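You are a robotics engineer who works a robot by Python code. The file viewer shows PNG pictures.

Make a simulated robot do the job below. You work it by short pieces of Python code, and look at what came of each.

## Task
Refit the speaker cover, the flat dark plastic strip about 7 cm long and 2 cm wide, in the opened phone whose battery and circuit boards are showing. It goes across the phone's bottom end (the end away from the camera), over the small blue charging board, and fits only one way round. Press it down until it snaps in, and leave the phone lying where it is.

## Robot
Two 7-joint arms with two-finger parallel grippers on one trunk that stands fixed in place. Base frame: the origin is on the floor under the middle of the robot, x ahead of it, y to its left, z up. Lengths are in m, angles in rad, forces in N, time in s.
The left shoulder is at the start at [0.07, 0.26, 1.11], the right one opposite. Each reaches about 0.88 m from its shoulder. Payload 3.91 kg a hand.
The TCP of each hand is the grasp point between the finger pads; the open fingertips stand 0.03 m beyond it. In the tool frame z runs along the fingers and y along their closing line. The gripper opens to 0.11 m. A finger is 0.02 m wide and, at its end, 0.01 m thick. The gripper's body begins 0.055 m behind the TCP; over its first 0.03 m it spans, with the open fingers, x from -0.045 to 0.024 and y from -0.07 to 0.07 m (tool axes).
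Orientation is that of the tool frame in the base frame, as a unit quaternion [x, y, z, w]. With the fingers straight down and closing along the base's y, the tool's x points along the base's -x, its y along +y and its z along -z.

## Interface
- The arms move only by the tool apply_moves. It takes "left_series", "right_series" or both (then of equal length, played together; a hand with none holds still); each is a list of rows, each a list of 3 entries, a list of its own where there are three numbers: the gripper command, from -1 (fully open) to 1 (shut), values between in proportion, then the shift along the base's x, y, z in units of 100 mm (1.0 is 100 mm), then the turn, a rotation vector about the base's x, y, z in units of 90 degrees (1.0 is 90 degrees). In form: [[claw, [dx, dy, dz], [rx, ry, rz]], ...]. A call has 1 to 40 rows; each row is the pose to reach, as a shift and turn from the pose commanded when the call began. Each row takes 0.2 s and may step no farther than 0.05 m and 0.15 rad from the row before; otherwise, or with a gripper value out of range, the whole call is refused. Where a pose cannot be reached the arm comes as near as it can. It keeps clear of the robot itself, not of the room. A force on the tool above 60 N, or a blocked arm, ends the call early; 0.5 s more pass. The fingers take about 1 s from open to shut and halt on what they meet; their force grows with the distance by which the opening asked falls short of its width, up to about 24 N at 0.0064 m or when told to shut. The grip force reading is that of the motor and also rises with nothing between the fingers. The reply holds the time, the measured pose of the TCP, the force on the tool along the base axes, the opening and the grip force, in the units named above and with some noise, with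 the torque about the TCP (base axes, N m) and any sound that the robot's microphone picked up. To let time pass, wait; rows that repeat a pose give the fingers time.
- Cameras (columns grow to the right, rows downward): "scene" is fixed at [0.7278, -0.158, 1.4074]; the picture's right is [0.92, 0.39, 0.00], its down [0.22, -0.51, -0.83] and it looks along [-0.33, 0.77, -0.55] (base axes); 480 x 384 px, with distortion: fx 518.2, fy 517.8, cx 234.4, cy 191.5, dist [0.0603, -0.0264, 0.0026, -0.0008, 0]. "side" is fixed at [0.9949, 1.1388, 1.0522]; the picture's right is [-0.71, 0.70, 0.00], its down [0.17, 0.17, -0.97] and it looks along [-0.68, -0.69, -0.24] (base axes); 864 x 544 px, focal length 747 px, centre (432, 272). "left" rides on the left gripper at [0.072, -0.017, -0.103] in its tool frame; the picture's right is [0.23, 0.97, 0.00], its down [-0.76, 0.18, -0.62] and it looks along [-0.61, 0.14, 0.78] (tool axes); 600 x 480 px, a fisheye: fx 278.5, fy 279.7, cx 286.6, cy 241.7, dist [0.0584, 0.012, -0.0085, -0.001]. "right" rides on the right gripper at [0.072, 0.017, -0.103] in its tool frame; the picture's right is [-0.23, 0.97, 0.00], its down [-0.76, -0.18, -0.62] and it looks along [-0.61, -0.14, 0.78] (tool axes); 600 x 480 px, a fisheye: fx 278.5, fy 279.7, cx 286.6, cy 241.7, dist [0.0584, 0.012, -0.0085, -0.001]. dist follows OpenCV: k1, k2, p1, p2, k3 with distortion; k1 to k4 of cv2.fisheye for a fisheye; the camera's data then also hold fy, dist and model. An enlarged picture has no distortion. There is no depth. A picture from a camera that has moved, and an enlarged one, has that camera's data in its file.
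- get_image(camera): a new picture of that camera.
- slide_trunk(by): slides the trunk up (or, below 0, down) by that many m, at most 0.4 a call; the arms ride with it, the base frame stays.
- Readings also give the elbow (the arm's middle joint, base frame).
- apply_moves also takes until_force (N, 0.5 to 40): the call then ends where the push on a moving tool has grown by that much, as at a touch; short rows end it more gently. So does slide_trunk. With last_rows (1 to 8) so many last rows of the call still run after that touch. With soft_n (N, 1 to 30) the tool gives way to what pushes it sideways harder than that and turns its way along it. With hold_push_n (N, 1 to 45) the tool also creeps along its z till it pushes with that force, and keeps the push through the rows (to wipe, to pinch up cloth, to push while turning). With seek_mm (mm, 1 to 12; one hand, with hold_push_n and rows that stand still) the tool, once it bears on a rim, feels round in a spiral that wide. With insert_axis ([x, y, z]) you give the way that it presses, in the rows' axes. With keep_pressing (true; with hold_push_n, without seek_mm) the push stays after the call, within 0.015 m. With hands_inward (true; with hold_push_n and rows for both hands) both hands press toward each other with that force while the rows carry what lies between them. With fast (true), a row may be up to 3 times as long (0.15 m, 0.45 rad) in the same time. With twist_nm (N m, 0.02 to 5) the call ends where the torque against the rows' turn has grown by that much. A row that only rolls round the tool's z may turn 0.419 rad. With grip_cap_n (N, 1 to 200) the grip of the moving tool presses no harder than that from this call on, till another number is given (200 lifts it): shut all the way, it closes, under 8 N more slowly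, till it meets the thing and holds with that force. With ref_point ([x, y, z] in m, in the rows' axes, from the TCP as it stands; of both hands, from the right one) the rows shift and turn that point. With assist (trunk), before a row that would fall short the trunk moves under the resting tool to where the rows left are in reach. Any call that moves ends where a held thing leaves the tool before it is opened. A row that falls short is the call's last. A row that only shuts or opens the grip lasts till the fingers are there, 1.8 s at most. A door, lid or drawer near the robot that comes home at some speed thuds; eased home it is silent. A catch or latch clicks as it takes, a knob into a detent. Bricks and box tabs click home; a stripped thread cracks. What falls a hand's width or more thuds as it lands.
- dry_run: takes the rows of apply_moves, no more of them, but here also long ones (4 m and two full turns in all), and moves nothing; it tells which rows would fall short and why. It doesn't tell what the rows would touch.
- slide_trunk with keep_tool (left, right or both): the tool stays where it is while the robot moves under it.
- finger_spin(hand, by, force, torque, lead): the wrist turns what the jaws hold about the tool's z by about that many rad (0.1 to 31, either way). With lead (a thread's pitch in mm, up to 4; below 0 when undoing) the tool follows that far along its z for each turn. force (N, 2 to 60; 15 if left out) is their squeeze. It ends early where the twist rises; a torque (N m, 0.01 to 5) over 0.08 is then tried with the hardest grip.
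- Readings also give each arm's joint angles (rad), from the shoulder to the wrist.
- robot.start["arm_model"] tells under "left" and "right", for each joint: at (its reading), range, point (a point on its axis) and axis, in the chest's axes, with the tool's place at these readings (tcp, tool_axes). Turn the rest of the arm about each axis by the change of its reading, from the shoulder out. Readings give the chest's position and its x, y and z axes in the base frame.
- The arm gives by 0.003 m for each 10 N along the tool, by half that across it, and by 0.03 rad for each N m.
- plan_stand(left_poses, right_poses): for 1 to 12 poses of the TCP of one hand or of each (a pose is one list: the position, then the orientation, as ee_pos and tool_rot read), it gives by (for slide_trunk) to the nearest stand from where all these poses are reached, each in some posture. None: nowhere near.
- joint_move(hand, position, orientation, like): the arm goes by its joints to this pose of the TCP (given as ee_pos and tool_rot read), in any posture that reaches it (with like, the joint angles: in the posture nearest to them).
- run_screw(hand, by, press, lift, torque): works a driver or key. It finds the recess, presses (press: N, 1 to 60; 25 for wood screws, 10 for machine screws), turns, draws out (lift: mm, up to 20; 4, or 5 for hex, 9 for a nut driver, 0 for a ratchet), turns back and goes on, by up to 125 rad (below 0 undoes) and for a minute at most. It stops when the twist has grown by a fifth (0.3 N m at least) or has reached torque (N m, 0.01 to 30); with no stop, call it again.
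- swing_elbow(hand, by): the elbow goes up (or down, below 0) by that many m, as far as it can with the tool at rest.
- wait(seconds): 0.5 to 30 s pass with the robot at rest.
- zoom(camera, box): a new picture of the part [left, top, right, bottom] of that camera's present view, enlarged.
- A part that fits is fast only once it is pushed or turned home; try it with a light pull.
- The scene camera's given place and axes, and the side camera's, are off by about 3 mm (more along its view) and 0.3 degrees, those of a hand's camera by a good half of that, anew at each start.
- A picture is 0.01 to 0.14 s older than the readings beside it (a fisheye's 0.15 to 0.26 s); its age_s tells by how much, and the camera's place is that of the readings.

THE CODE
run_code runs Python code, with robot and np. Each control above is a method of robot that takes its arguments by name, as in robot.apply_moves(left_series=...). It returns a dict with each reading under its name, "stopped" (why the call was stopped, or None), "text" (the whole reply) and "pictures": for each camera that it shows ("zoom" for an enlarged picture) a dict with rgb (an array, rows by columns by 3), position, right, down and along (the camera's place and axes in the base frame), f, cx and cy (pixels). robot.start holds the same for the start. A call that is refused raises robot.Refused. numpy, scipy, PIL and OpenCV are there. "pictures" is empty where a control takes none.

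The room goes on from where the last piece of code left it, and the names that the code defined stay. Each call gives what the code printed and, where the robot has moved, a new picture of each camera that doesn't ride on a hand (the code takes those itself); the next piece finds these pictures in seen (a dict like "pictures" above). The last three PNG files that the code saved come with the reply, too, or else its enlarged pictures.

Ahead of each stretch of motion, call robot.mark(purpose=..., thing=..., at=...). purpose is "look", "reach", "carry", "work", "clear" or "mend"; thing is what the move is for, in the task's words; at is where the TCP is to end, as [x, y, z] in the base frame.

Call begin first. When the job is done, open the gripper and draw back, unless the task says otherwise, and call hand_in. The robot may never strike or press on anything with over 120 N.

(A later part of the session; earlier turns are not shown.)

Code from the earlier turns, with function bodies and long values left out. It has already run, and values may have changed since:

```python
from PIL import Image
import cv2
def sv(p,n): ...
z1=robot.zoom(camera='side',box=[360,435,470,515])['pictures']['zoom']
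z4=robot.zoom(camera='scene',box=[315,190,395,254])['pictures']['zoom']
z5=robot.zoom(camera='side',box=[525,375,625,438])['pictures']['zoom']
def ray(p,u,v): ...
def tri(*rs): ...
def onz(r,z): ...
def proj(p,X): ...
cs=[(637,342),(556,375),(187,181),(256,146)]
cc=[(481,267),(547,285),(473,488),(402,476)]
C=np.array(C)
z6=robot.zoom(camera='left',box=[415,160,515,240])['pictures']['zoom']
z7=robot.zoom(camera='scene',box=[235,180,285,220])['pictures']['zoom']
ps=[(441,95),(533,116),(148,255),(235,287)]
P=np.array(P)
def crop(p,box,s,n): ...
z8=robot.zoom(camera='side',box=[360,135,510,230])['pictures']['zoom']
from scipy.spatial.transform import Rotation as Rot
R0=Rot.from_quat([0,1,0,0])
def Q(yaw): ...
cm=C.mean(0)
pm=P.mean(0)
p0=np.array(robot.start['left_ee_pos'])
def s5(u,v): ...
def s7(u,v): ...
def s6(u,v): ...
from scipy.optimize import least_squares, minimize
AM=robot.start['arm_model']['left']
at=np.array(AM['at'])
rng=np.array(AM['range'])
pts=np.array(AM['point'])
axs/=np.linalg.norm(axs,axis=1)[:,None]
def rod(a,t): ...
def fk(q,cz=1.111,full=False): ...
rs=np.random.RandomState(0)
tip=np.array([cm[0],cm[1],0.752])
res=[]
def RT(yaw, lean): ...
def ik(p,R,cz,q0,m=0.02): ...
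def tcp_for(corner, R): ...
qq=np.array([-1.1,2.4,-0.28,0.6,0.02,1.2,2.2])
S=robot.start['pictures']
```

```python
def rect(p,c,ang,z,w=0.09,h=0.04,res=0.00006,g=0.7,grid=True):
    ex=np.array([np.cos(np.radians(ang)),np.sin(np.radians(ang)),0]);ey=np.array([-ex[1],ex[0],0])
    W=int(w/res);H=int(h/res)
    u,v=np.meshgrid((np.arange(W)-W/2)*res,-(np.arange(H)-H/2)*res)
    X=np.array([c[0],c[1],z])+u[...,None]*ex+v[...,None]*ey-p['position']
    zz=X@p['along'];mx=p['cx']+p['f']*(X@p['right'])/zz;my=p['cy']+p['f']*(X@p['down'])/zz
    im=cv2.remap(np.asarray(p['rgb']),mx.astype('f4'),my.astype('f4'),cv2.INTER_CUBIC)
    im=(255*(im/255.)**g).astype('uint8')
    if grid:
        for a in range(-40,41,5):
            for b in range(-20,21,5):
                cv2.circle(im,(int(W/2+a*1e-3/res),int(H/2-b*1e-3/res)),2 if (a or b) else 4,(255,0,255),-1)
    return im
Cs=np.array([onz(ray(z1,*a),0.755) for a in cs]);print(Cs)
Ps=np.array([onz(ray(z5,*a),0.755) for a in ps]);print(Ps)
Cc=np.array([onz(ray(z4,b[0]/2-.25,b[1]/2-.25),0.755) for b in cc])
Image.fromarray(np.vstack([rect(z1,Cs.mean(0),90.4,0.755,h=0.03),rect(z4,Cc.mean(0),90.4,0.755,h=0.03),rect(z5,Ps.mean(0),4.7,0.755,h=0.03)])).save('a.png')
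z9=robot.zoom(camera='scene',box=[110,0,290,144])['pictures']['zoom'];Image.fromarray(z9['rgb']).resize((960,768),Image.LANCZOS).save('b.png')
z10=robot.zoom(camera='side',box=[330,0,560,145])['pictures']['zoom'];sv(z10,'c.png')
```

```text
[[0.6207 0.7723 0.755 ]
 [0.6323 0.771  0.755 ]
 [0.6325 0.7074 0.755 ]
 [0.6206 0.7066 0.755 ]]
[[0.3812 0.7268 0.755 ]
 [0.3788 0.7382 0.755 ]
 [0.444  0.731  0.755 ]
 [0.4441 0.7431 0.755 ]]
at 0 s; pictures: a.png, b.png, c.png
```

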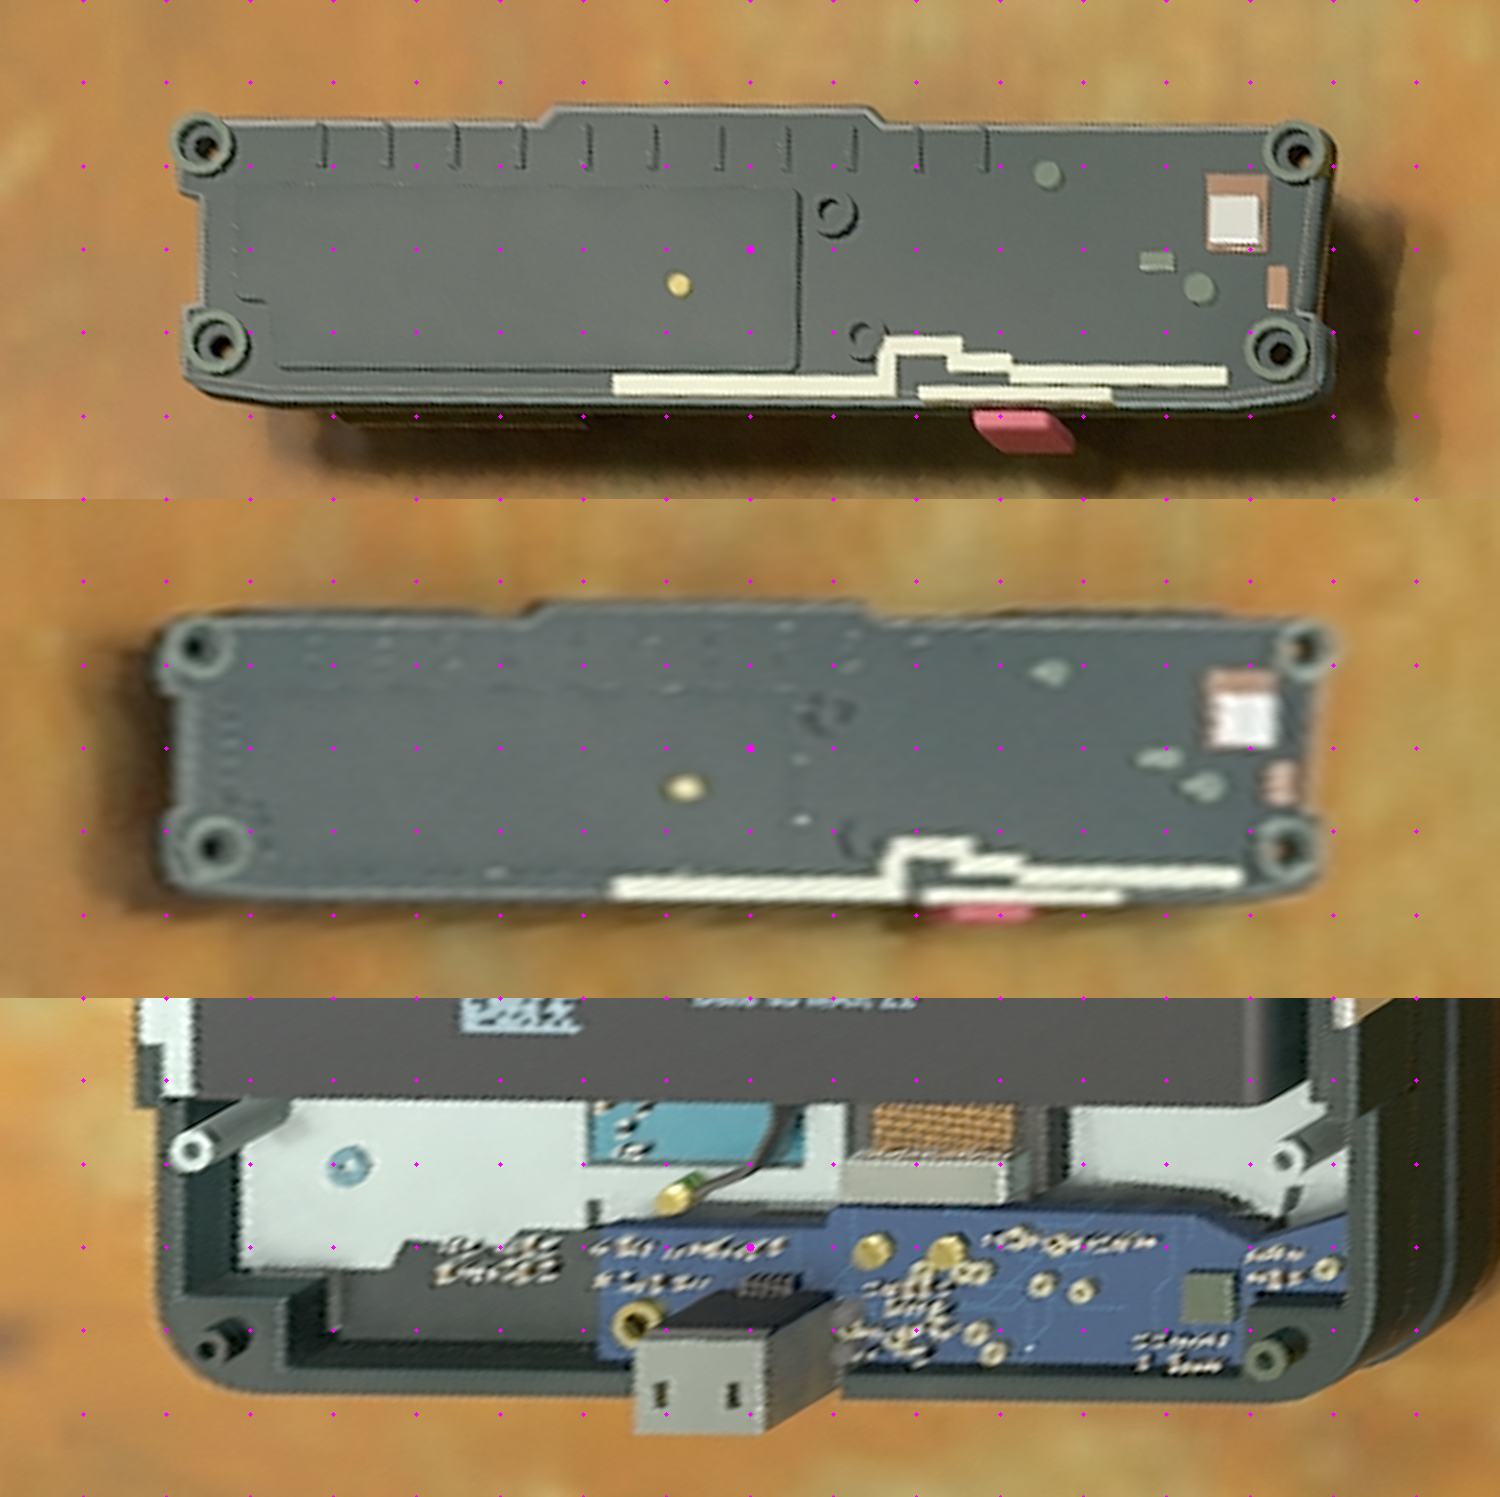

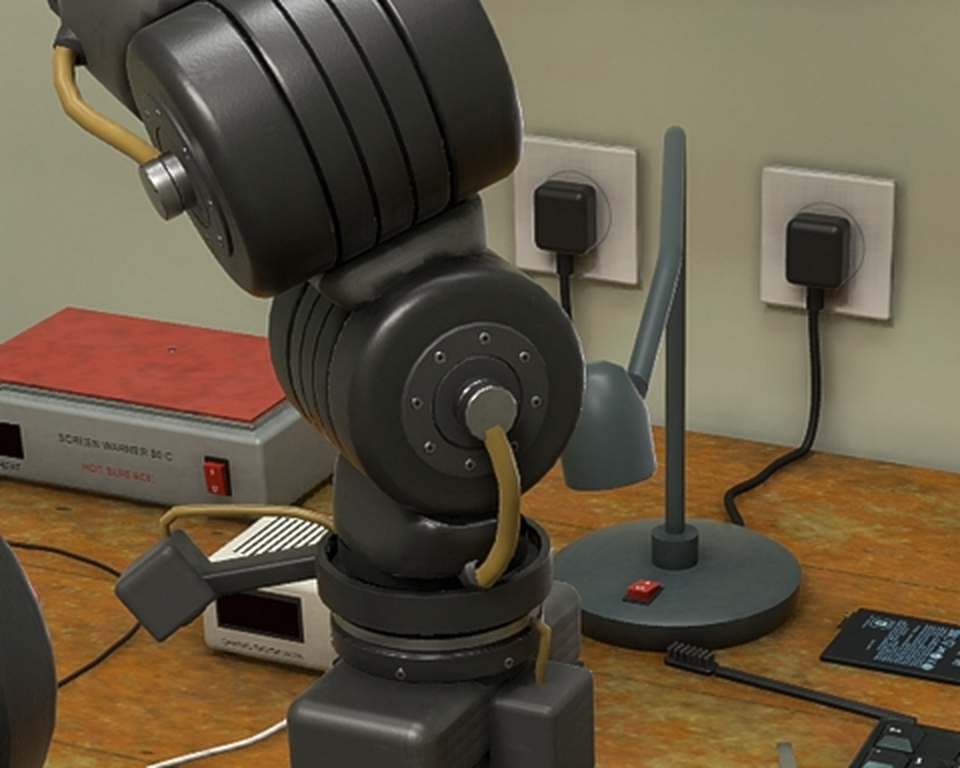

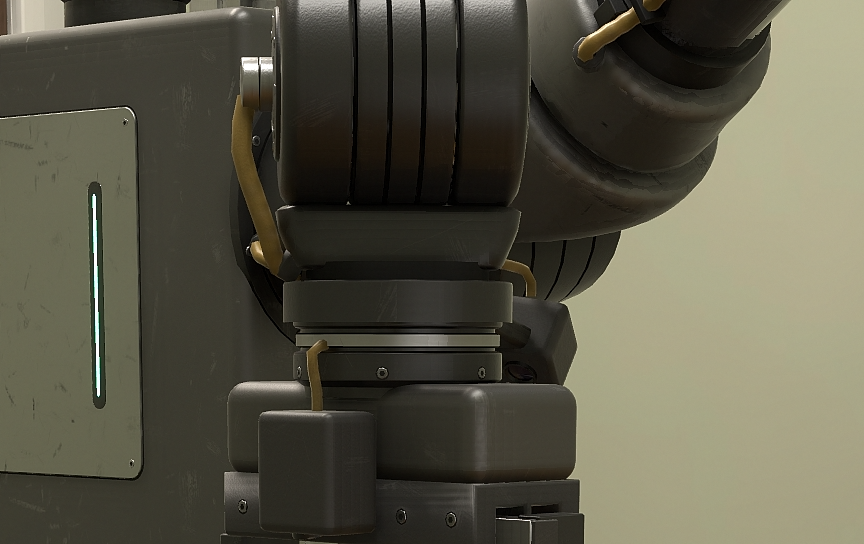

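```python
for m in (0.02,0.06):
  for lean in (20,22):
    o=[]
    for cz in (0.84,0.86,0.88,0.90,0.92):
        R=RT(0.4,lean);best=None
        for dx in np.arange(-0.03,0.03,0.002):
            q,e,er=ik(tcp_for([cm[0]-0.006+dx,cm[1],0.752],R),R.as_matrix(),cz,qq,m)
            if e<1e-4 and er<1e-3: best=dx
        o.append((cz,None if best is None else round(float(best),3)))
    print(m,lean,o)
print(ik(p0,R0.as_matrix(),0.875,at))
```

```text
0.02 20 [(0.84, 0.0), (0.86, 0.002), (0.88, 0.004), (0.9, 0.002), (0.92, 0.0)]
0.02 22 [(0.84, 0.008), (0.86, 0.01), (0.88, 0.01), (0.9, 0.01), (0.92, 0.006)]
0.06 20 [(0.84, -0.002), (0.86, 0.0), (0.88, 0.0), (0.9, -0.002), (0.92, -0.006)]
0.06 22 [(0.84, 0.006), (0.86, 0.008), (0.88, 0.006), (0.9, 0.004), (0.92, 0.0)]
(array([-0.0547,  2.4795,  0.1472,  1.742 , -1.4119,  0.8984,  1.917 ]), np.float64(5.6326424178159114e-08), np.float64(3.602620233353871e-07))
at 0 s; pictures: none, as the robot has not moved
```

```python
st={'p':p0.copy(),'R':R0,'c':-1.0}
def claw(w): return float(np.clip(1-w/0.055,-1,1))
def rows_to(p,R,c=None,n=None,via=None):
    c=st['c'] if c is None else c
    d=np.array(p)-st['p'];rv=(R*st['R'].inv()).as_rotvec()
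    if n is None: n=int(max(2,np.ceil(np.linalg.norm(d)/0.022),np.ceil(np.linalg.norm(rv)/0.08)))
    rows=[]
    for i in range(1,n+1):
        s=i/n;s=s*s*(3-2*s)
        rows.append([float(st['c']+(c-st['c'])*s),(d*s*10).tolist(),(rv*s/(np.pi/2)).tolist()])
    return rows
def show(r):
    R=Rot.from_quat(r['left_tool_rot'])
    print('stopped',r['stopped'],'pos',np.array(r['left_ee_pos']),'cmd',st['p'],'roterr deg',np.degrees((R*st['R'].inv()).as_rotvec()),'F',r['left_wrist_force'],'w',r['left_width'],r['left_finger_force'],'q',r['left_joint angles'],'chest',r['chest position'])
def go(p,R,c=None,n=None,**k):
    rows=rows_to(p,R,c,n);r=robot.apply_moves(left_series=rows,**k)
    st.update(p=np.array(p,float),R=R,c=rows[-1][0]);show(r);return r
Rg=RT(0.4,22)
pg=tcp_for([cm[0]-0.006,cm[1],0.752],Rg);print(pg)
half=[0.49,0.635,0.92]
d=robot.dry_run(left_series=rows_to(half,Rg,claw(0.088)));print(d['text'])
if 'short' not in d['text']:
    robot.mark(purpose='reach',thing='speaker cover',at=pg.tolist())
    r=go(half,Rg,claw(0.088))
    r=robot.slide_trunk(by=-0.235,keep_tool='left');show(r);print(r['text'])
    l1=robot.get_image(camera='left')['pictures']['left'];sv(l1,'a.png')
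```

```text
[0.6138 0.7389 0.7836]
every row is in reach
stopped None pos [0.4889 0.636  0.9193] cmd [0.49  0.635 0.92 ] roterr deg [ 0.0256 -0.1477  0.072 ] F [-0.2, 0.2, 0.2] w 0.0884 0.2 q [-0.44, 1.944, 0.147, 1.611, -0.85, 0.222, 1.888] chest [0.0003, 0.0016, 1.111]
stopped None pos [0.4894 0.6358 0.9206] cmd [0.49  0.635 0.92 ] roterr deg [-0.0655 -0.0136 -0.0627] F [-0.3, -0.9, 0.6] w 0.0884 0.1 q [-0.234, 2.295, 0.152, 1.312, -1.127, 0.698, 1.773] chest [-0.0001, -0.0003, 0.8768]
time_s: 6.8
left_ee_pos: [0.4894, 0.6358, 0.9206]
left_tool_rot: [-0.003, 0.982, 0.0, 0.191]
left_wrist_force: [-0.3, -0.9, 0.6]
left_moment: [-0.02, 0.01, -0.01]
left_width: 0.0884
left_finger_force: 0.1
left_joint angles: [-0.234, 2.295, 0.152, 1.312, -1.127, 0.698, 1.773]
left_elbow: [0.1595, 0.54, 1.1171]
right_ee_pos: [0.4791, 0.0961, 0.8068]
right_tool_rot: [0.0, 1.0, 0.001, 0.0]
right_wrist_force: [0.0, -0.2, 0.0]
right_moment: [0.04, 0.02, -0.01]
right_width: 0.1098
right_finger_force: 0.1
right_joint angles: [2.316, -0.295, -2.032, 1.346, -1.028, 0.84, -3.005]
right_elbow: [0.3401, -0.1245, 1.1045]
trunk travel left (down, up): [-0.385, 0.555]
chest position: [-0.0001, -0.0003, 0.8768]
chest axes: [[1.0, 0.0, -0.0002], [0.0, 1.0, -0.0002], [0.0002, 0.0002, 1.0]]
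at 7 s; pictures: scene, side, a.png
```

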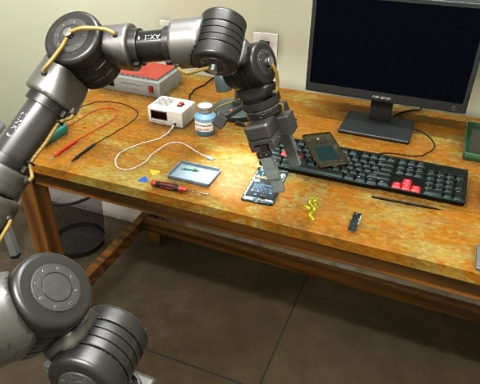

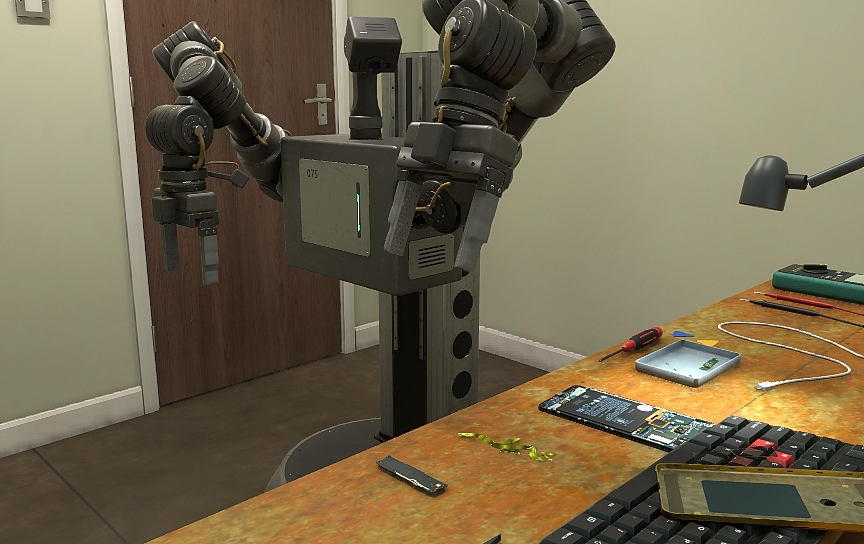

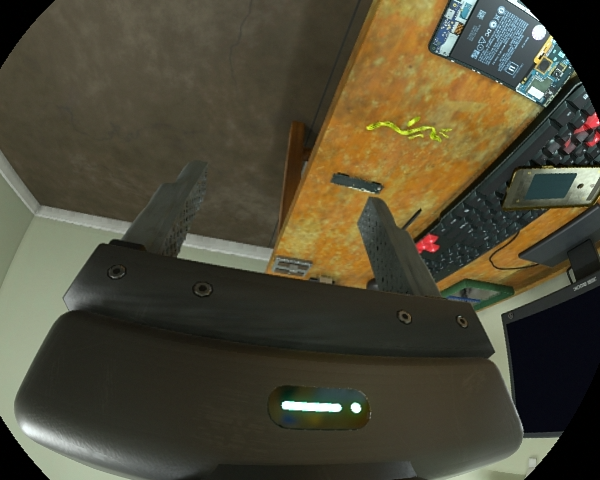

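```python
def zl(box,cam='left'):
    r=robot.zoom(camera=cam,box=[int(b) for b in box]);p=r['pictures']['zoom']
    return p
h1=zl([317,143,397,223]);fa=zl([145,135,245,235]);fb=zl([330,175,430,275])
st1=(np.array(r['left_ee_pos']),Rot.from_quat(r['left_tool_rot']))
def big(p,n,s=2,g=0.75):
    im=Image.fromarray(p['rgb']);im=im.resize((im.width*s,im.height*s),Image.BICUBIC)
    Image.fromarray((255*(np.asarray(im)/255.)**g).astype('uint8')).save(n)
big(h1,'a.png');Image.fromarray(np.hstack([fa['rgb'],fb['rgb']])).save('b.png')
for z in (h1,fa,fb): print({k:(v if k!='rgb' else v.shape) for k,v in z.items()})
pre=pg-Rg.apply([0,0,0.025])
print(robot.dry_run(left_series=rows_to(pre,Rg)+[rows_to(pg+[0.004,0,0],Rg)[-1]])['text'])
```

```text
{'position': array([0.3828, 0.6191, 0.9871]), 'right': array([-0.2175,  0.9722, -0.0866]), 'down': array([0.4705, 0.1821, 0.8635]), 'along': array([ 0.8553,  0.1471, -0.4969]), 'f': 1873.1, 'cx': -205.2, 'cy': 720.8, 'age_s': 0.241, 'rgb': (600, 600, 3)}
{'position': array([0.3828, 0.6191, 0.9871]), 'right': array([-0.2175,  0.9722, -0.0866]), 'down': array([0.4705, 0.1821, 0.8635]), 'along': array([ 0.8553,  0.1471, -0.4969]), 'f': 1422.6, 'cx': 813.4, 'cy': 622.4, 'age_s': 0.241, 'rgb': (600, 600, 3)}
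{'position': array([0.3828, 0.6191, 0.9871]), 'right': array([-0.2175,  0.9722, -0.0866]), 'down': array([0.4705, 0.1821, 0.8635]), 'along': array([ 0.8553,  0.1471, -0.4969]), 'f': 1470.9, 'cx': -230.9, 'cy': 397.4, 'age_s': 0.241, 'rgb': (600, 600, 3)}
every row is in reach
at 7 s; pictures: scene, side, a.png, b.png
```

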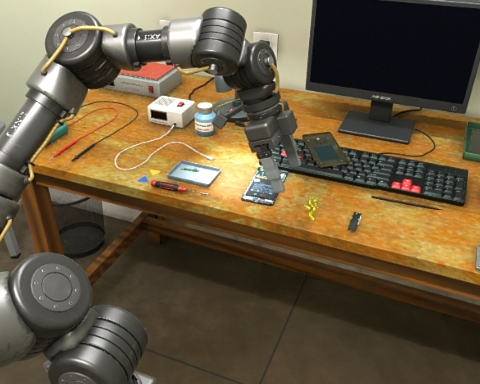

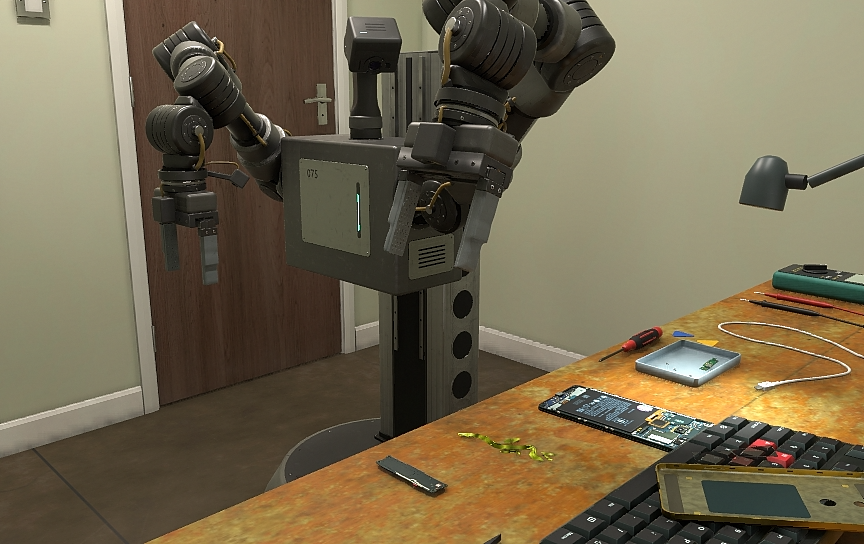

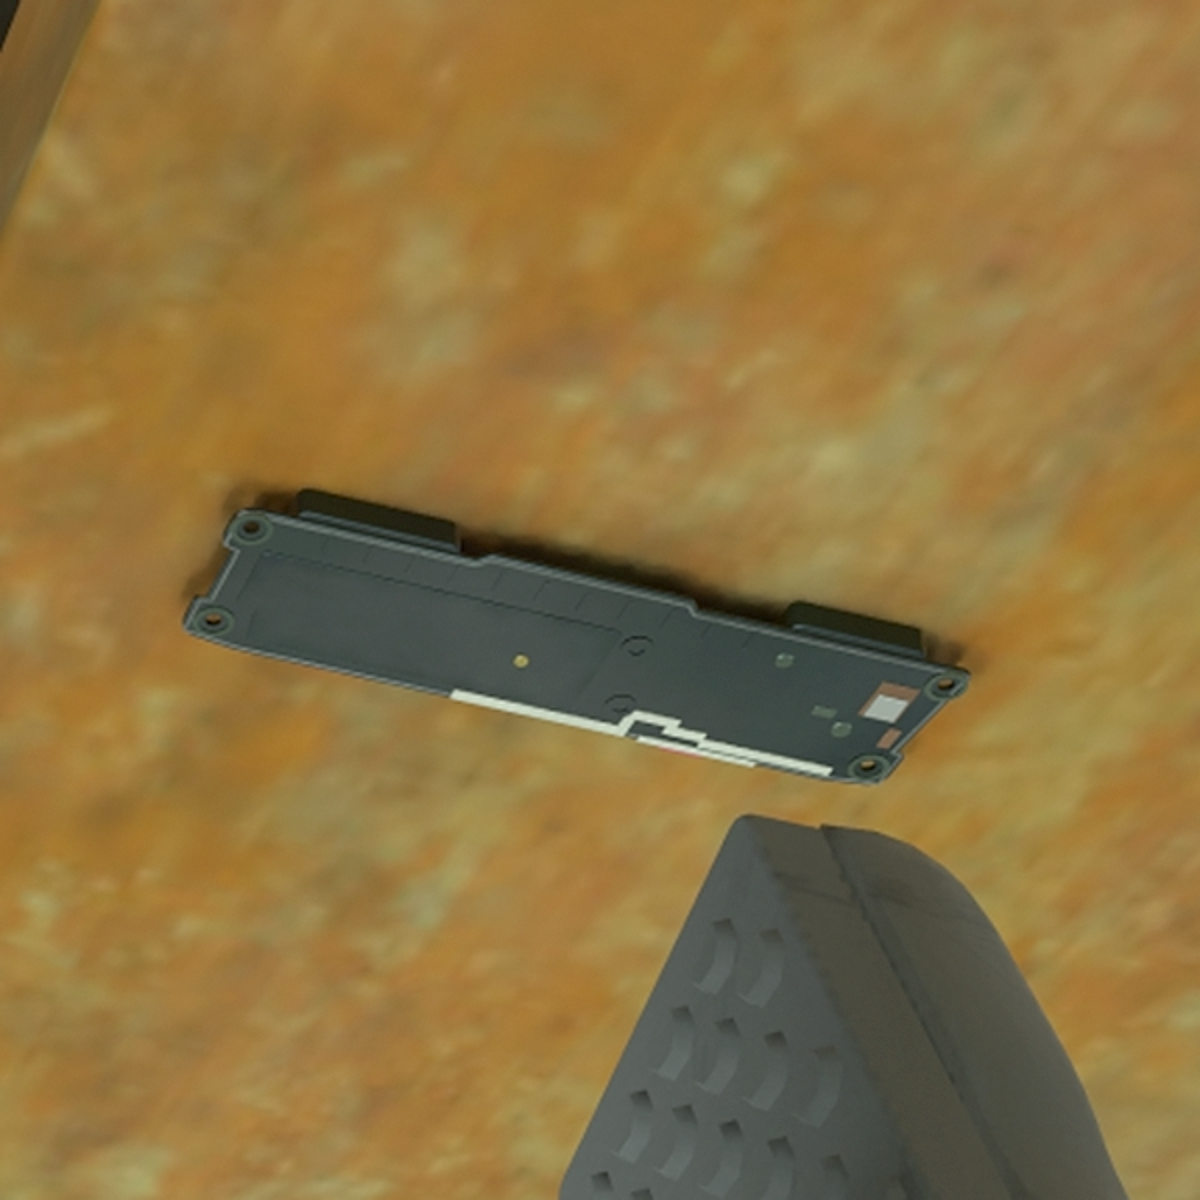

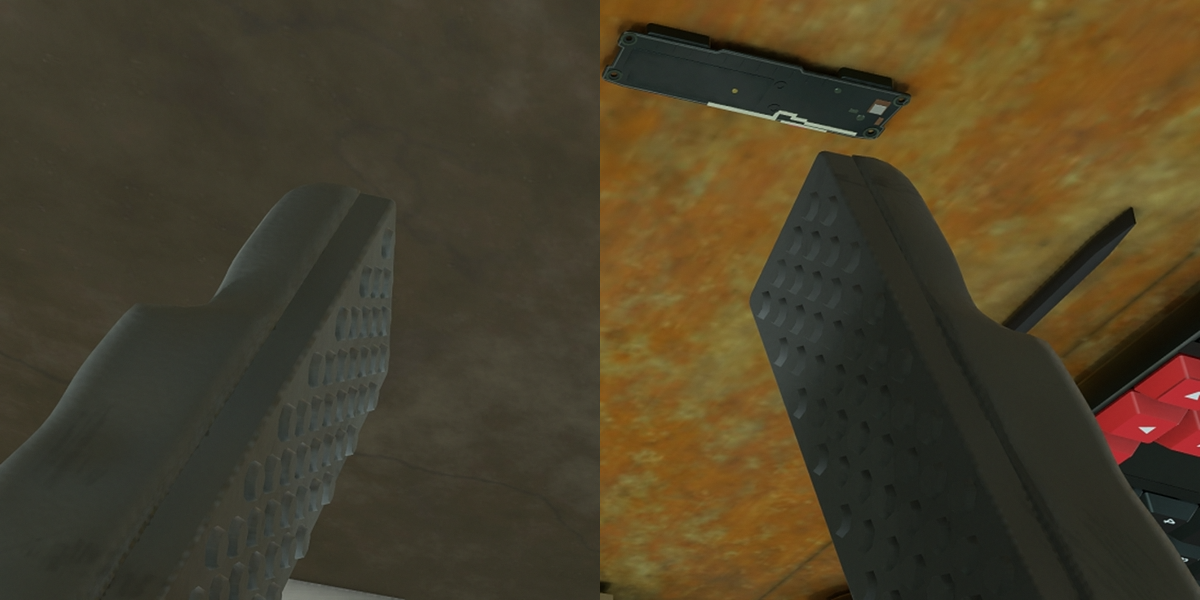

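```python
def rb(p,u,v,s=2): return ray(p,(u+.5)/s-.5,(v+.5)/s-.5)
ch1=[(945,684),(868,767),(212,621),(251,527)]
for a,b,c in zip(cs,cc,ch1):
    print(tri(ray(z1,*a),rb(z4,*b),rb(h1,*c)),onz(rb(h1,*c),0.755))
# fingertip corners in the tool frame
def totool(X,s): return s[1].inv().apply(np.array(X)-s[0])
for z,uv,sg in ((fa,(395,201),-1),(fa,(388,371),-1),(fb,(221,151),1),(fb,(149,301),1)):
    o,d=ray(z,*uv);o=totool(o,st1);d=st1[1].inv().apply(d)
    print(o+d*(sg*0.0442-o[1])/d[1], o+d*(0.03-o[2])/d[2])
r=go(pg-Rg.apply([0,0,0.02]),Rg)
l2=robot.get_image(camera='left')['pictures']['left'];sv(l2,'a.png')
h2=zl([205,95,365,255]);big(h2,'b.png')
s2=zl([350,410,480,510],'side');sv(s2,'c.png')
```

```text
(array([0.6135, 0.7725, 0.7539]), [0.005402723140636923, 0.004132279489997601, 0.0035354766609466707]) [0.6078 0.7716 0.755 ]
(array([0.6255, 0.7716, 0.754 ]), [0.005445895862286331, 0.004065673122423429, 0.0036093275510748085]) [0.6198 0.7708 0.755 ]
(array([0.6261, 0.7082, 0.754 ]), [0.005433224631039305, 0.0039619793226565525, 0.0037364171288344515]) [0.62   0.7081 0.755 ]
(array([0.6141, 0.7071, 0.7539]), [0.005372018015508272, 0.003813681593214098, 0.003720192174616269]) [0.6081 0.7071 0.755 ]
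[ 0.0099 -0.0442  0.0363] [ 0.0128 -0.0429  0.03  ]
[-0.0104 -0.0442  0.0373] [-0.0059 -0.0427  0.03  ]
[0.0139 0.0442 0.0282] [0.0131 0.045  0.03  ]
[-0.0047  0.0442  0.0281] [-0.0058  0.0451  0.03  ]
stopped None pos [0.6057 0.7384 0.801 ] cmd [0.6063 0.7388 0.8021] roterr deg [-0.0655 -0.0136 -0.0627] F [-1.3, 0.2, -0.6] w 0.0884 0.0 q [-1.051, 2.365, 0.12, 0.466, -0.55, 1.147, 1.876] chest [0.0011, -0.0, 0.8741]
at 9 s; pictures: scene, side, a.png, b.png, c.png
```

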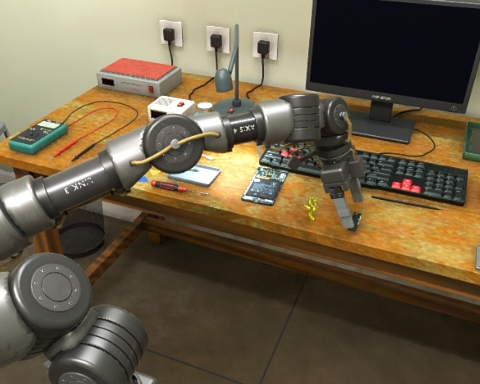

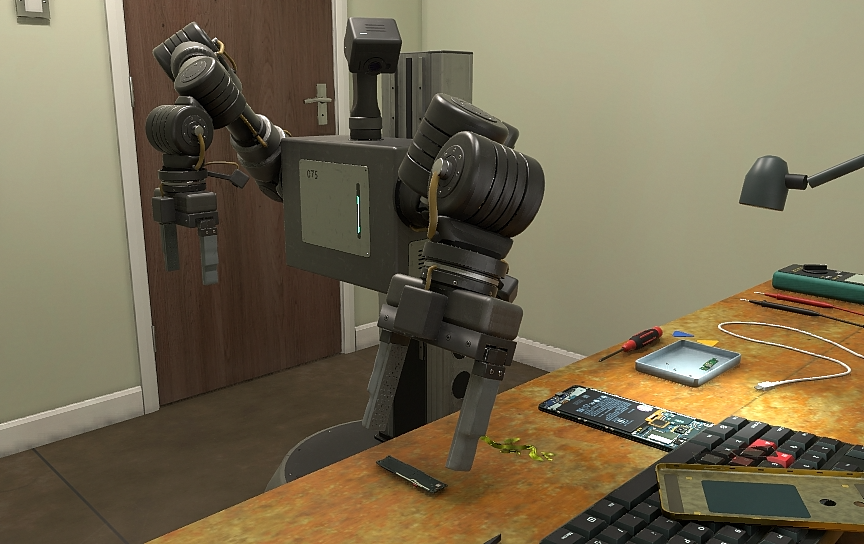

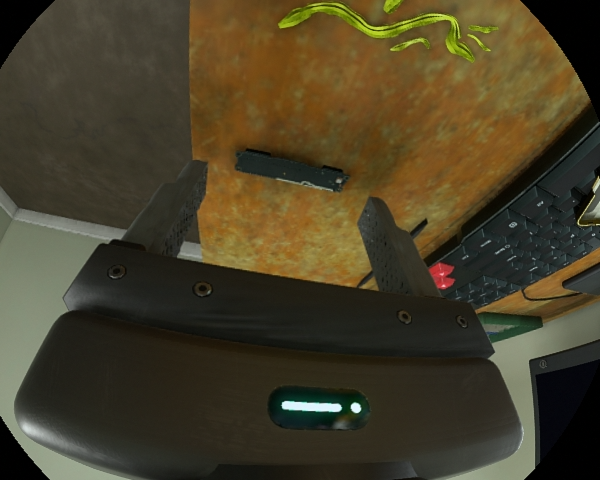

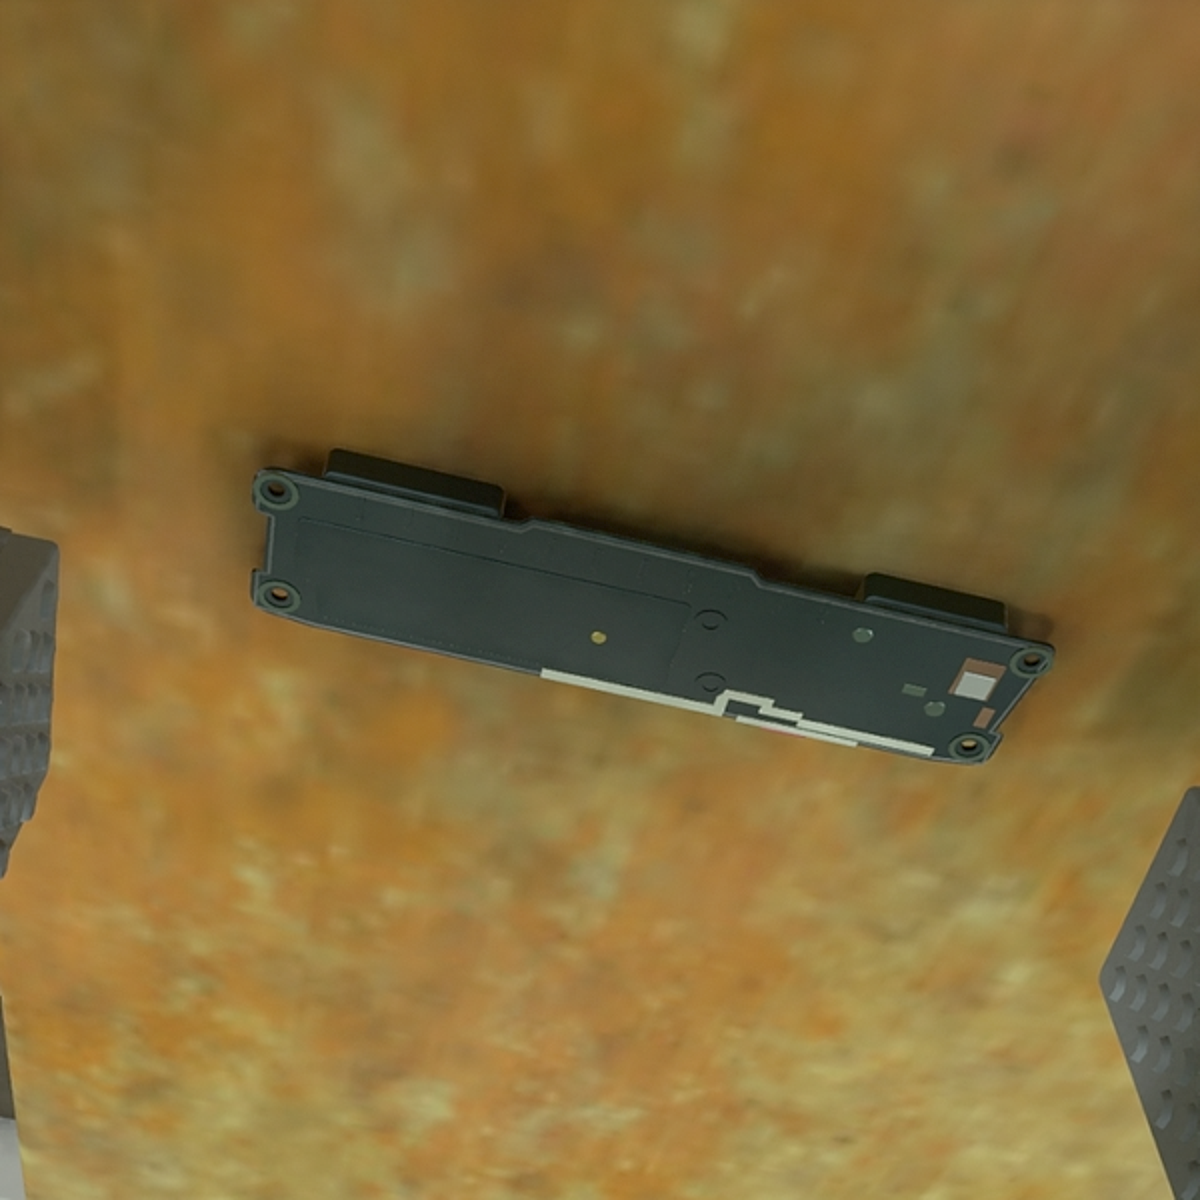

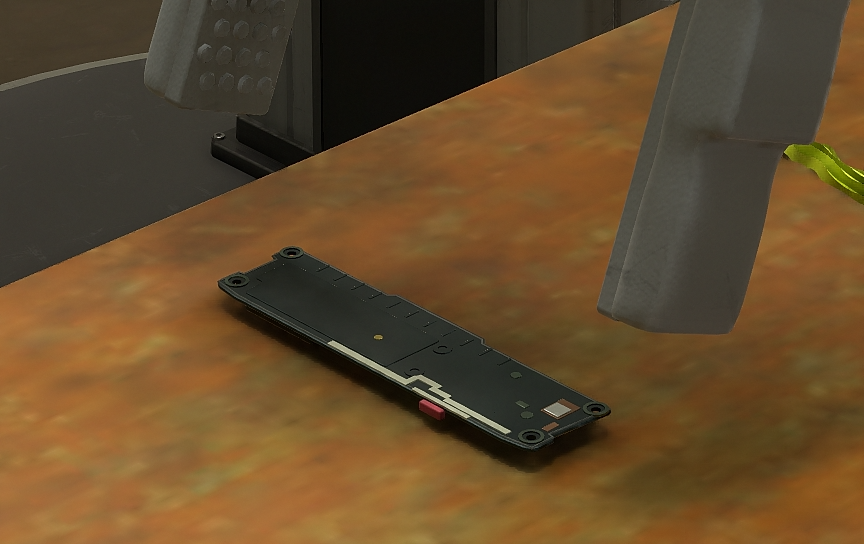

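```python
st2=(np.array(r['left_ee_pos']),Rot.from_quat(r['left_tool_rot']))
c2=zl([315,180,395,244],'scene');big(c2,'a.png',3)
big(s2,'b.png',2,0.6)
print(h2['position'],l2['position'],totool(h2['position'],st2),totool(h1['position'],st1))
rr=robot.get_image(camera='left');print(rr.keys(),rr['text'])
```

```text
[0.4988 0.7223 0.8689] [0.4988 0.7223 0.8689] [ 0.0737 -0.0155 -0.103 ] [ 0.074  -0.0161 -0.1016]
dict_keys(['stopped', 'text', 'taken', 'pictures']) taken
at 9 s; pictures: a.png, b.png
```

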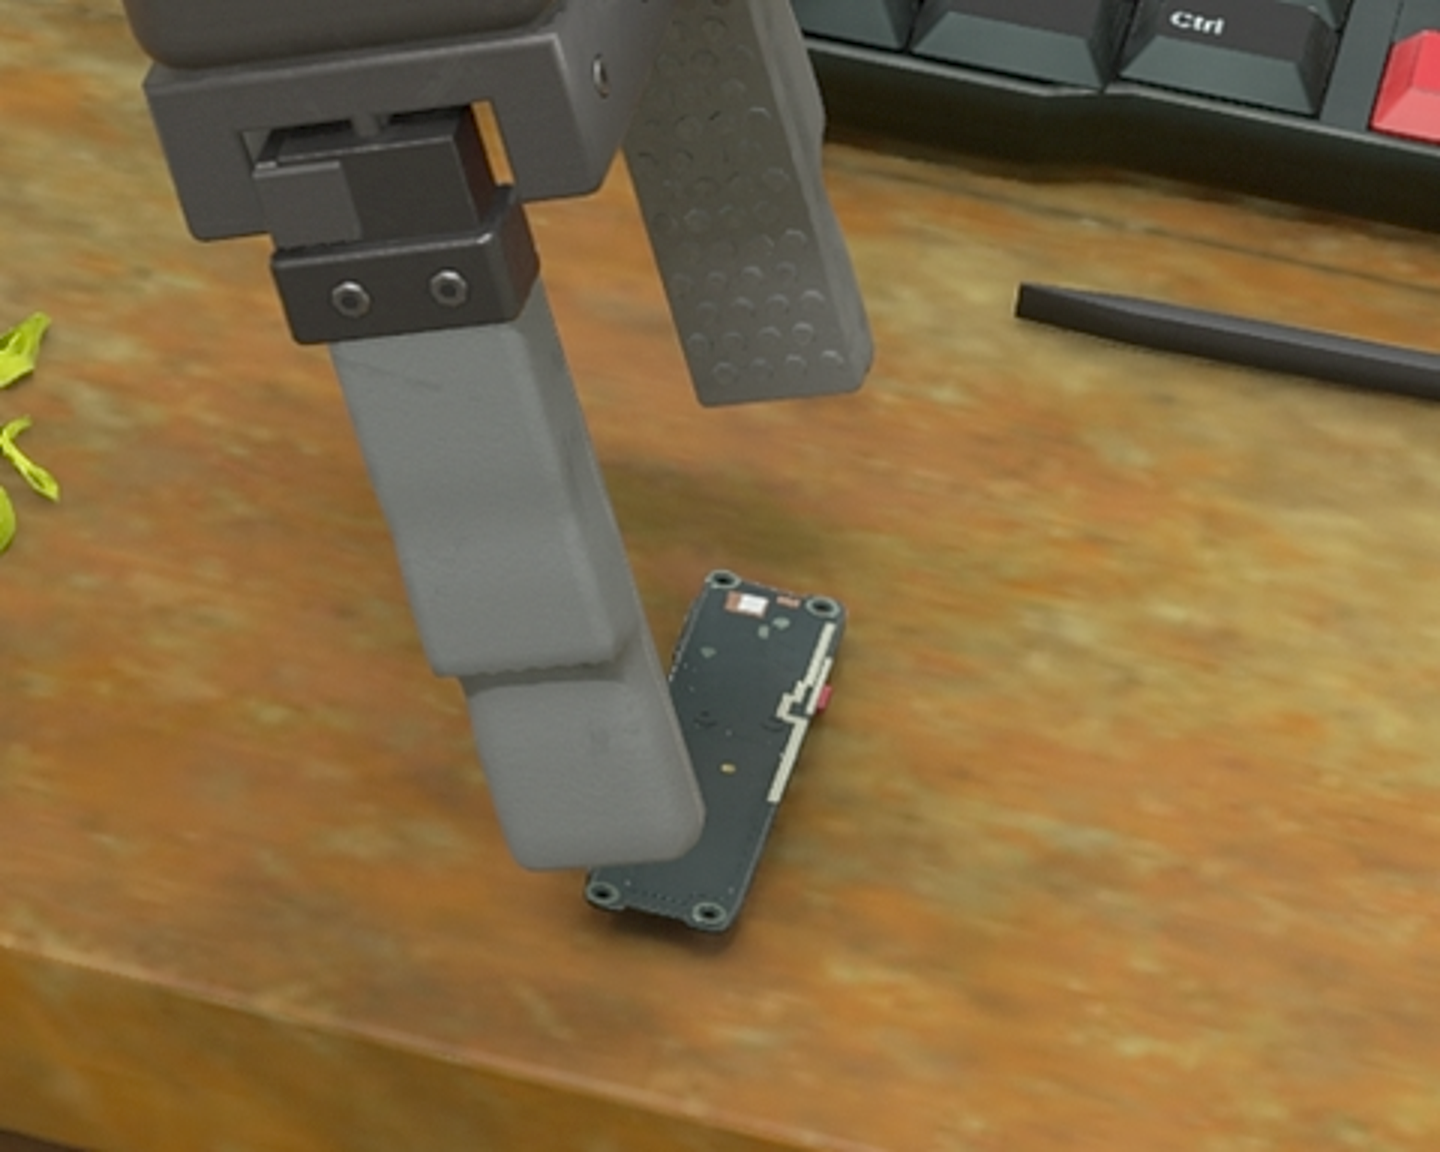

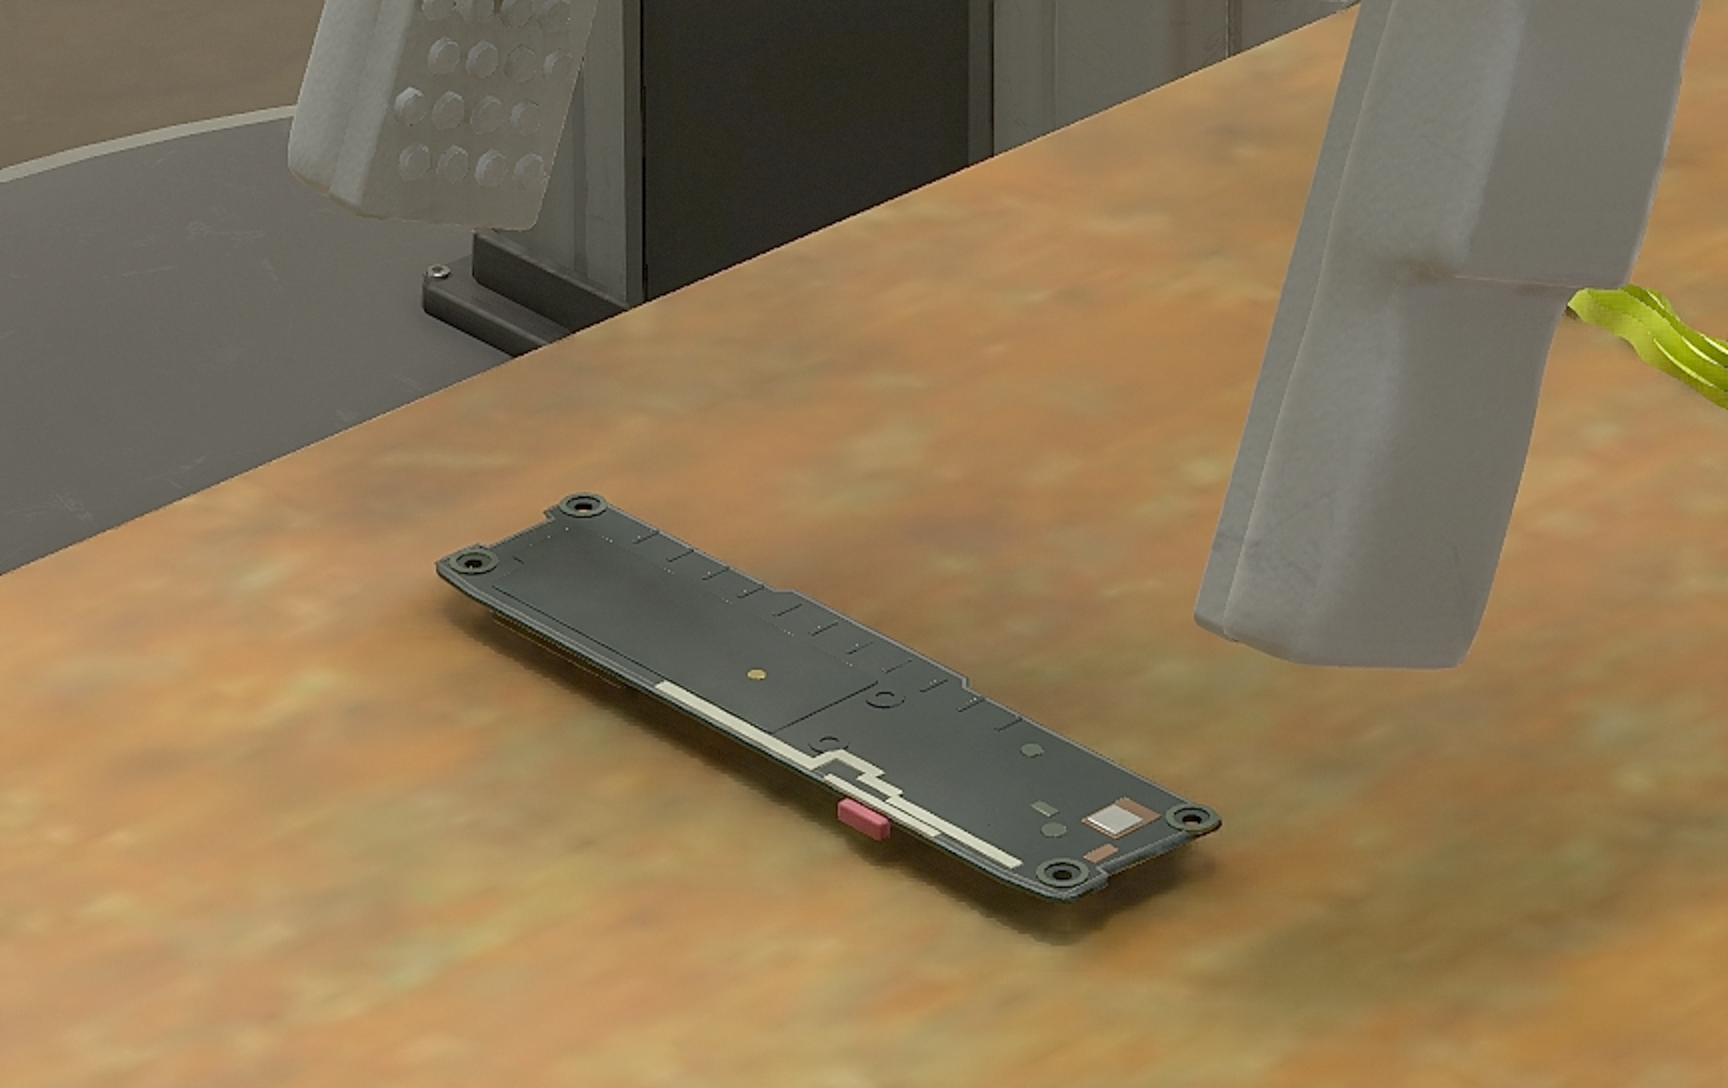

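```python
def px(uv,s): 
    s=np.array(s,float);return (np.array(uv,float)+.5)/s-.5
def camR(p): 
    M=np.array([p['right'],p['down'],p['along']]).T;return Rot.from_matrix(M)
st0=(np.array(robot.start['left_ee_pos']),Rot.from_quat(robot.start['left_tool_rot']))
mR=Rot.concatenate([s[1].inv()*camR(p) for s,p in((st0,z6),(st1,h1),(st2,h2))]).mean()
mp=np.mean([totool(p['position'],s) for s,p in((st0,z6),(st1,h1),(st2,h2))],0);print(mp,[totool(p['position'],s) for s,p in((st0,z6),(st1,h1),(st2,h2))])
ST=[st0,st1,st2];WID=[0.11,0.0884,0.0884]
# hole order: 0:(+a,+h) 1:(+b,-h) 2:(-b,-h) 3:(-a,+h)
OBS=[]
def add(cam,p,s,kind,items,sc,sig):
    for k,uv in items: OBS.append((cam,p,s,kind,k,px(uv,sc),sig))
add('side',s2,2,'cov',enumerate([(1191,817),(1062,872),(473,561),(583,504)]),2,.6)
add('scene',c2,2,'cov',enumerate([(722,579),(821,606),(709,913),(602,891)]),3,.6)
add('hand',h1,1,'cov',enumerate([(945,685),(868,768),(212,622),(251,528)]),2,.6)
add('hand',h2,2,'cov',enumerate([(1031,662),(969,746),(279,597),(276,491)]),2,.6)
add('side',z5,0,'ph',[(k,(np.array(uv)+[270,210])) for k,uv in enumerate([(435,645),(177,549),(1055,65),(1332,132)])],3,.6)
add('scene',z7,0,'ph',enumerate([(902,494),(857,564),(191,441),(219,369)]),2.5,.8)
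add('hand',z6,0,'ph',enumerate([(256,662),(187,651),(420,344),(505,348)]),(2,1.6),.7)
add('side',s2,2,'fin',[((1,-1),(535,231)),((-1,-1),(357,215)),((-1,1),(1192,623))],2,1.5)
add('scene',c2,2,'fin',[((1,1),(702,408)),((-1,1),(861,391))],3,1)
add('hand',fa,1,'fin',[((1,-1),(396,200)),((-1,-1),(388,371))],1,2.5)
add('hand',fb,1,'fin',[((1,1),(220,150)),((-1,1),(148,301))],1,2)
add('side',z8,0,'fin',[((1,-1),(288,431)),((-1,-1),(219,439)),((-1,1),(598,500))],1,1.5)
def holes(g): a,b,h=g;return np.array([[a,h,0],[b,-h,0],[-b,-h,0],[-a,h,0]])
def unpack(x):
    D={'side':x[0:6],'scene':x[6:12],'hand':x[12:18],'cov':x[18:22],'ph':x[22:26],'g':x[26:29],'fin':x[29:32]}
    D['st']=[(ST[i][0]+x[32+6*i:35+6*i],Rot.from_rotvec(x[35+6*i:38+6*i])*ST[i][1]) for i in range(len(ST))]
    return D
def campose(D,cam,p,s):
    d=D[cam]
    if cam=='hand':
        return s[0]+s[1].apply(mp+d[:3]), s[1]*Rot.from_rotvec(d[3:])*mR
    return p['position']+d[:3],Rot.from_rotvec(d[3:])*camR(p)
def fixcam(D,cam,p,s=None):
    o,R=campose(D,cam,p,s);M=R.as_matrix();return dict(p,position=o,right=M[:,0],down=M[:,1],along=M[:,2])
def resid(x):
    D=unpack(x);out=[]
    for cam,p,s,kind,k,uv,sig in OBS:
        S_=D['st'][s]
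        if kind=='fin': X=S_[0]+S_[1].apply([k[0]*D['fin'][0],k[1]*(WID[s]/2+D['fin'][1]),D['fin'][2]])
        else: X=D[kind][:3]+Rot.from_euler('z',D[kind][3]).apply(holes(D['g'])[k])
        out+=list((proj(fixcam(D,cam,p,S_),X)-uv)/sig)
    for c,a,b in(('side',.004,.005),('scene',.004,.005),('hand',.002,.003)):
        out+=list(D[c][:3]/a)+list(D[c][3:]/b)
    out+=list((D['fin']-[.01,0,.03])/[.001,.0006,.001])
    for i in range(len(ST)): out+=list(x[32+6*i:35+6*i]/.0005)+list(x[35+6*i:38+6*i]/.0015)
    return np.array(out)
x0=np.r_[np.zeros(18),cm,np.radians(90.4),pm,np.radians(4.7),.033,.032,.006,.01,0,.03,np.zeros(6*len(ST))]
sol=least_squares(resid,x0,x_scale=1e-3);D=unpack(sol.x)
sd=np.sqrt(np.diag(np.linalg.inv(sol.jac.T@sol.jac)))
print(sol.cost,np.round(sol.fun,1))
for k in D:
    if k!='st':print(k,D[k]*1000)
print(np.degrees(D['cov'][3]),np.degrees(D['ph'][3]),sd[18:32]*1000,sol.x[32:]*1000)
```

```text
[ 0.074  -0.0152 -0.1022] [array([ 0.0742, -0.0139, -0.102 ]), array([ 0.074 , -0.0161, -0.1016]), array([ 0.0737, -0.0155, -0.103 ])]
17.41515308308106 [ 0.7 -0.3  0.4  0.3 -0.   0.2  0.3  0.4  0.1 -0.1  0.4  0.   0.  -0.3
 -0.2  0.7  0.2  0.7 -0.2 -0.6  0.3 -0.5 -0.5  0.3 -0.1  0.  -0.3  0.9
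 -0.4 -0.4 -0.6  0.2  0.2 -0.3 -0.2  0.3 -0.3 -0.7  0.1  0.7 -0.4  0.4
 -0.1 -0.1 -0.  -0.5  0.4  0.2 -0.  -0.2  0.6 -1.   0.3  0.3 -0.4  0.8
 -1.1 -0.7 -0.9 -0.4 -1.1 -0.5 -0.1 -0.1 -0.2 -0.3  1.  -0.5  0.6 -0.2
  0.5 -0.2  0.6 -0.6 -0.5 -1.1  1.7  0.1 -0.7  0.9 -0.8  1.2 -0.1 -0.
  0.4  0.4  0.1 -0.8 -0.1 -0.5  0.1 -0.6 -0.9 -1.1 -1.3  0.   0.   0.5
 -0.3  1.2  0.3  0.4  0.7  0.1  1.1  0.2  0.6  0.2 -0.7 -0.2 -0.3  0.1
 -0.4 -0.4 -0.   0.1  0.  -0.2 -0.6]
side [-3.0266  4.6334 -0.5189 -0.1294  2.0472  1.937 ]
scene [ 0.4389 -3.1078 -0.5307 -2.4524  0.6712 -2.8161]
hand [-1.8292 -2.1929 -2.5066  0.1412  0.1158  1.4795]
cov [ 620.5202  739.7513  752.8695 1573.0472]
ph [405.0677 735.3778 753.9819  77.0651]
g [33.0648 32.0768  6.0376]
fin [ 9.6975  0.7237 30.3425]
90.12896630894271 4.415502447534516 [0.5089 0.4158 0.9206 1.8795 0.5134 0.526  0.9627 2.0597 0.0781 0.076
 0.0284 0.0963 0.1396 0.8373] [ 0.178   0.3256  0.0568  1.5947  0.2366  0.9206  0.0764 -0.3393 -0.0952
 -0.469   0.1988 -0.5314 -0.214  -0.0101  0.0548  0.0263 -0.334  -0.8307]
at 9 s; pictures: none, as the robot has not moved
```

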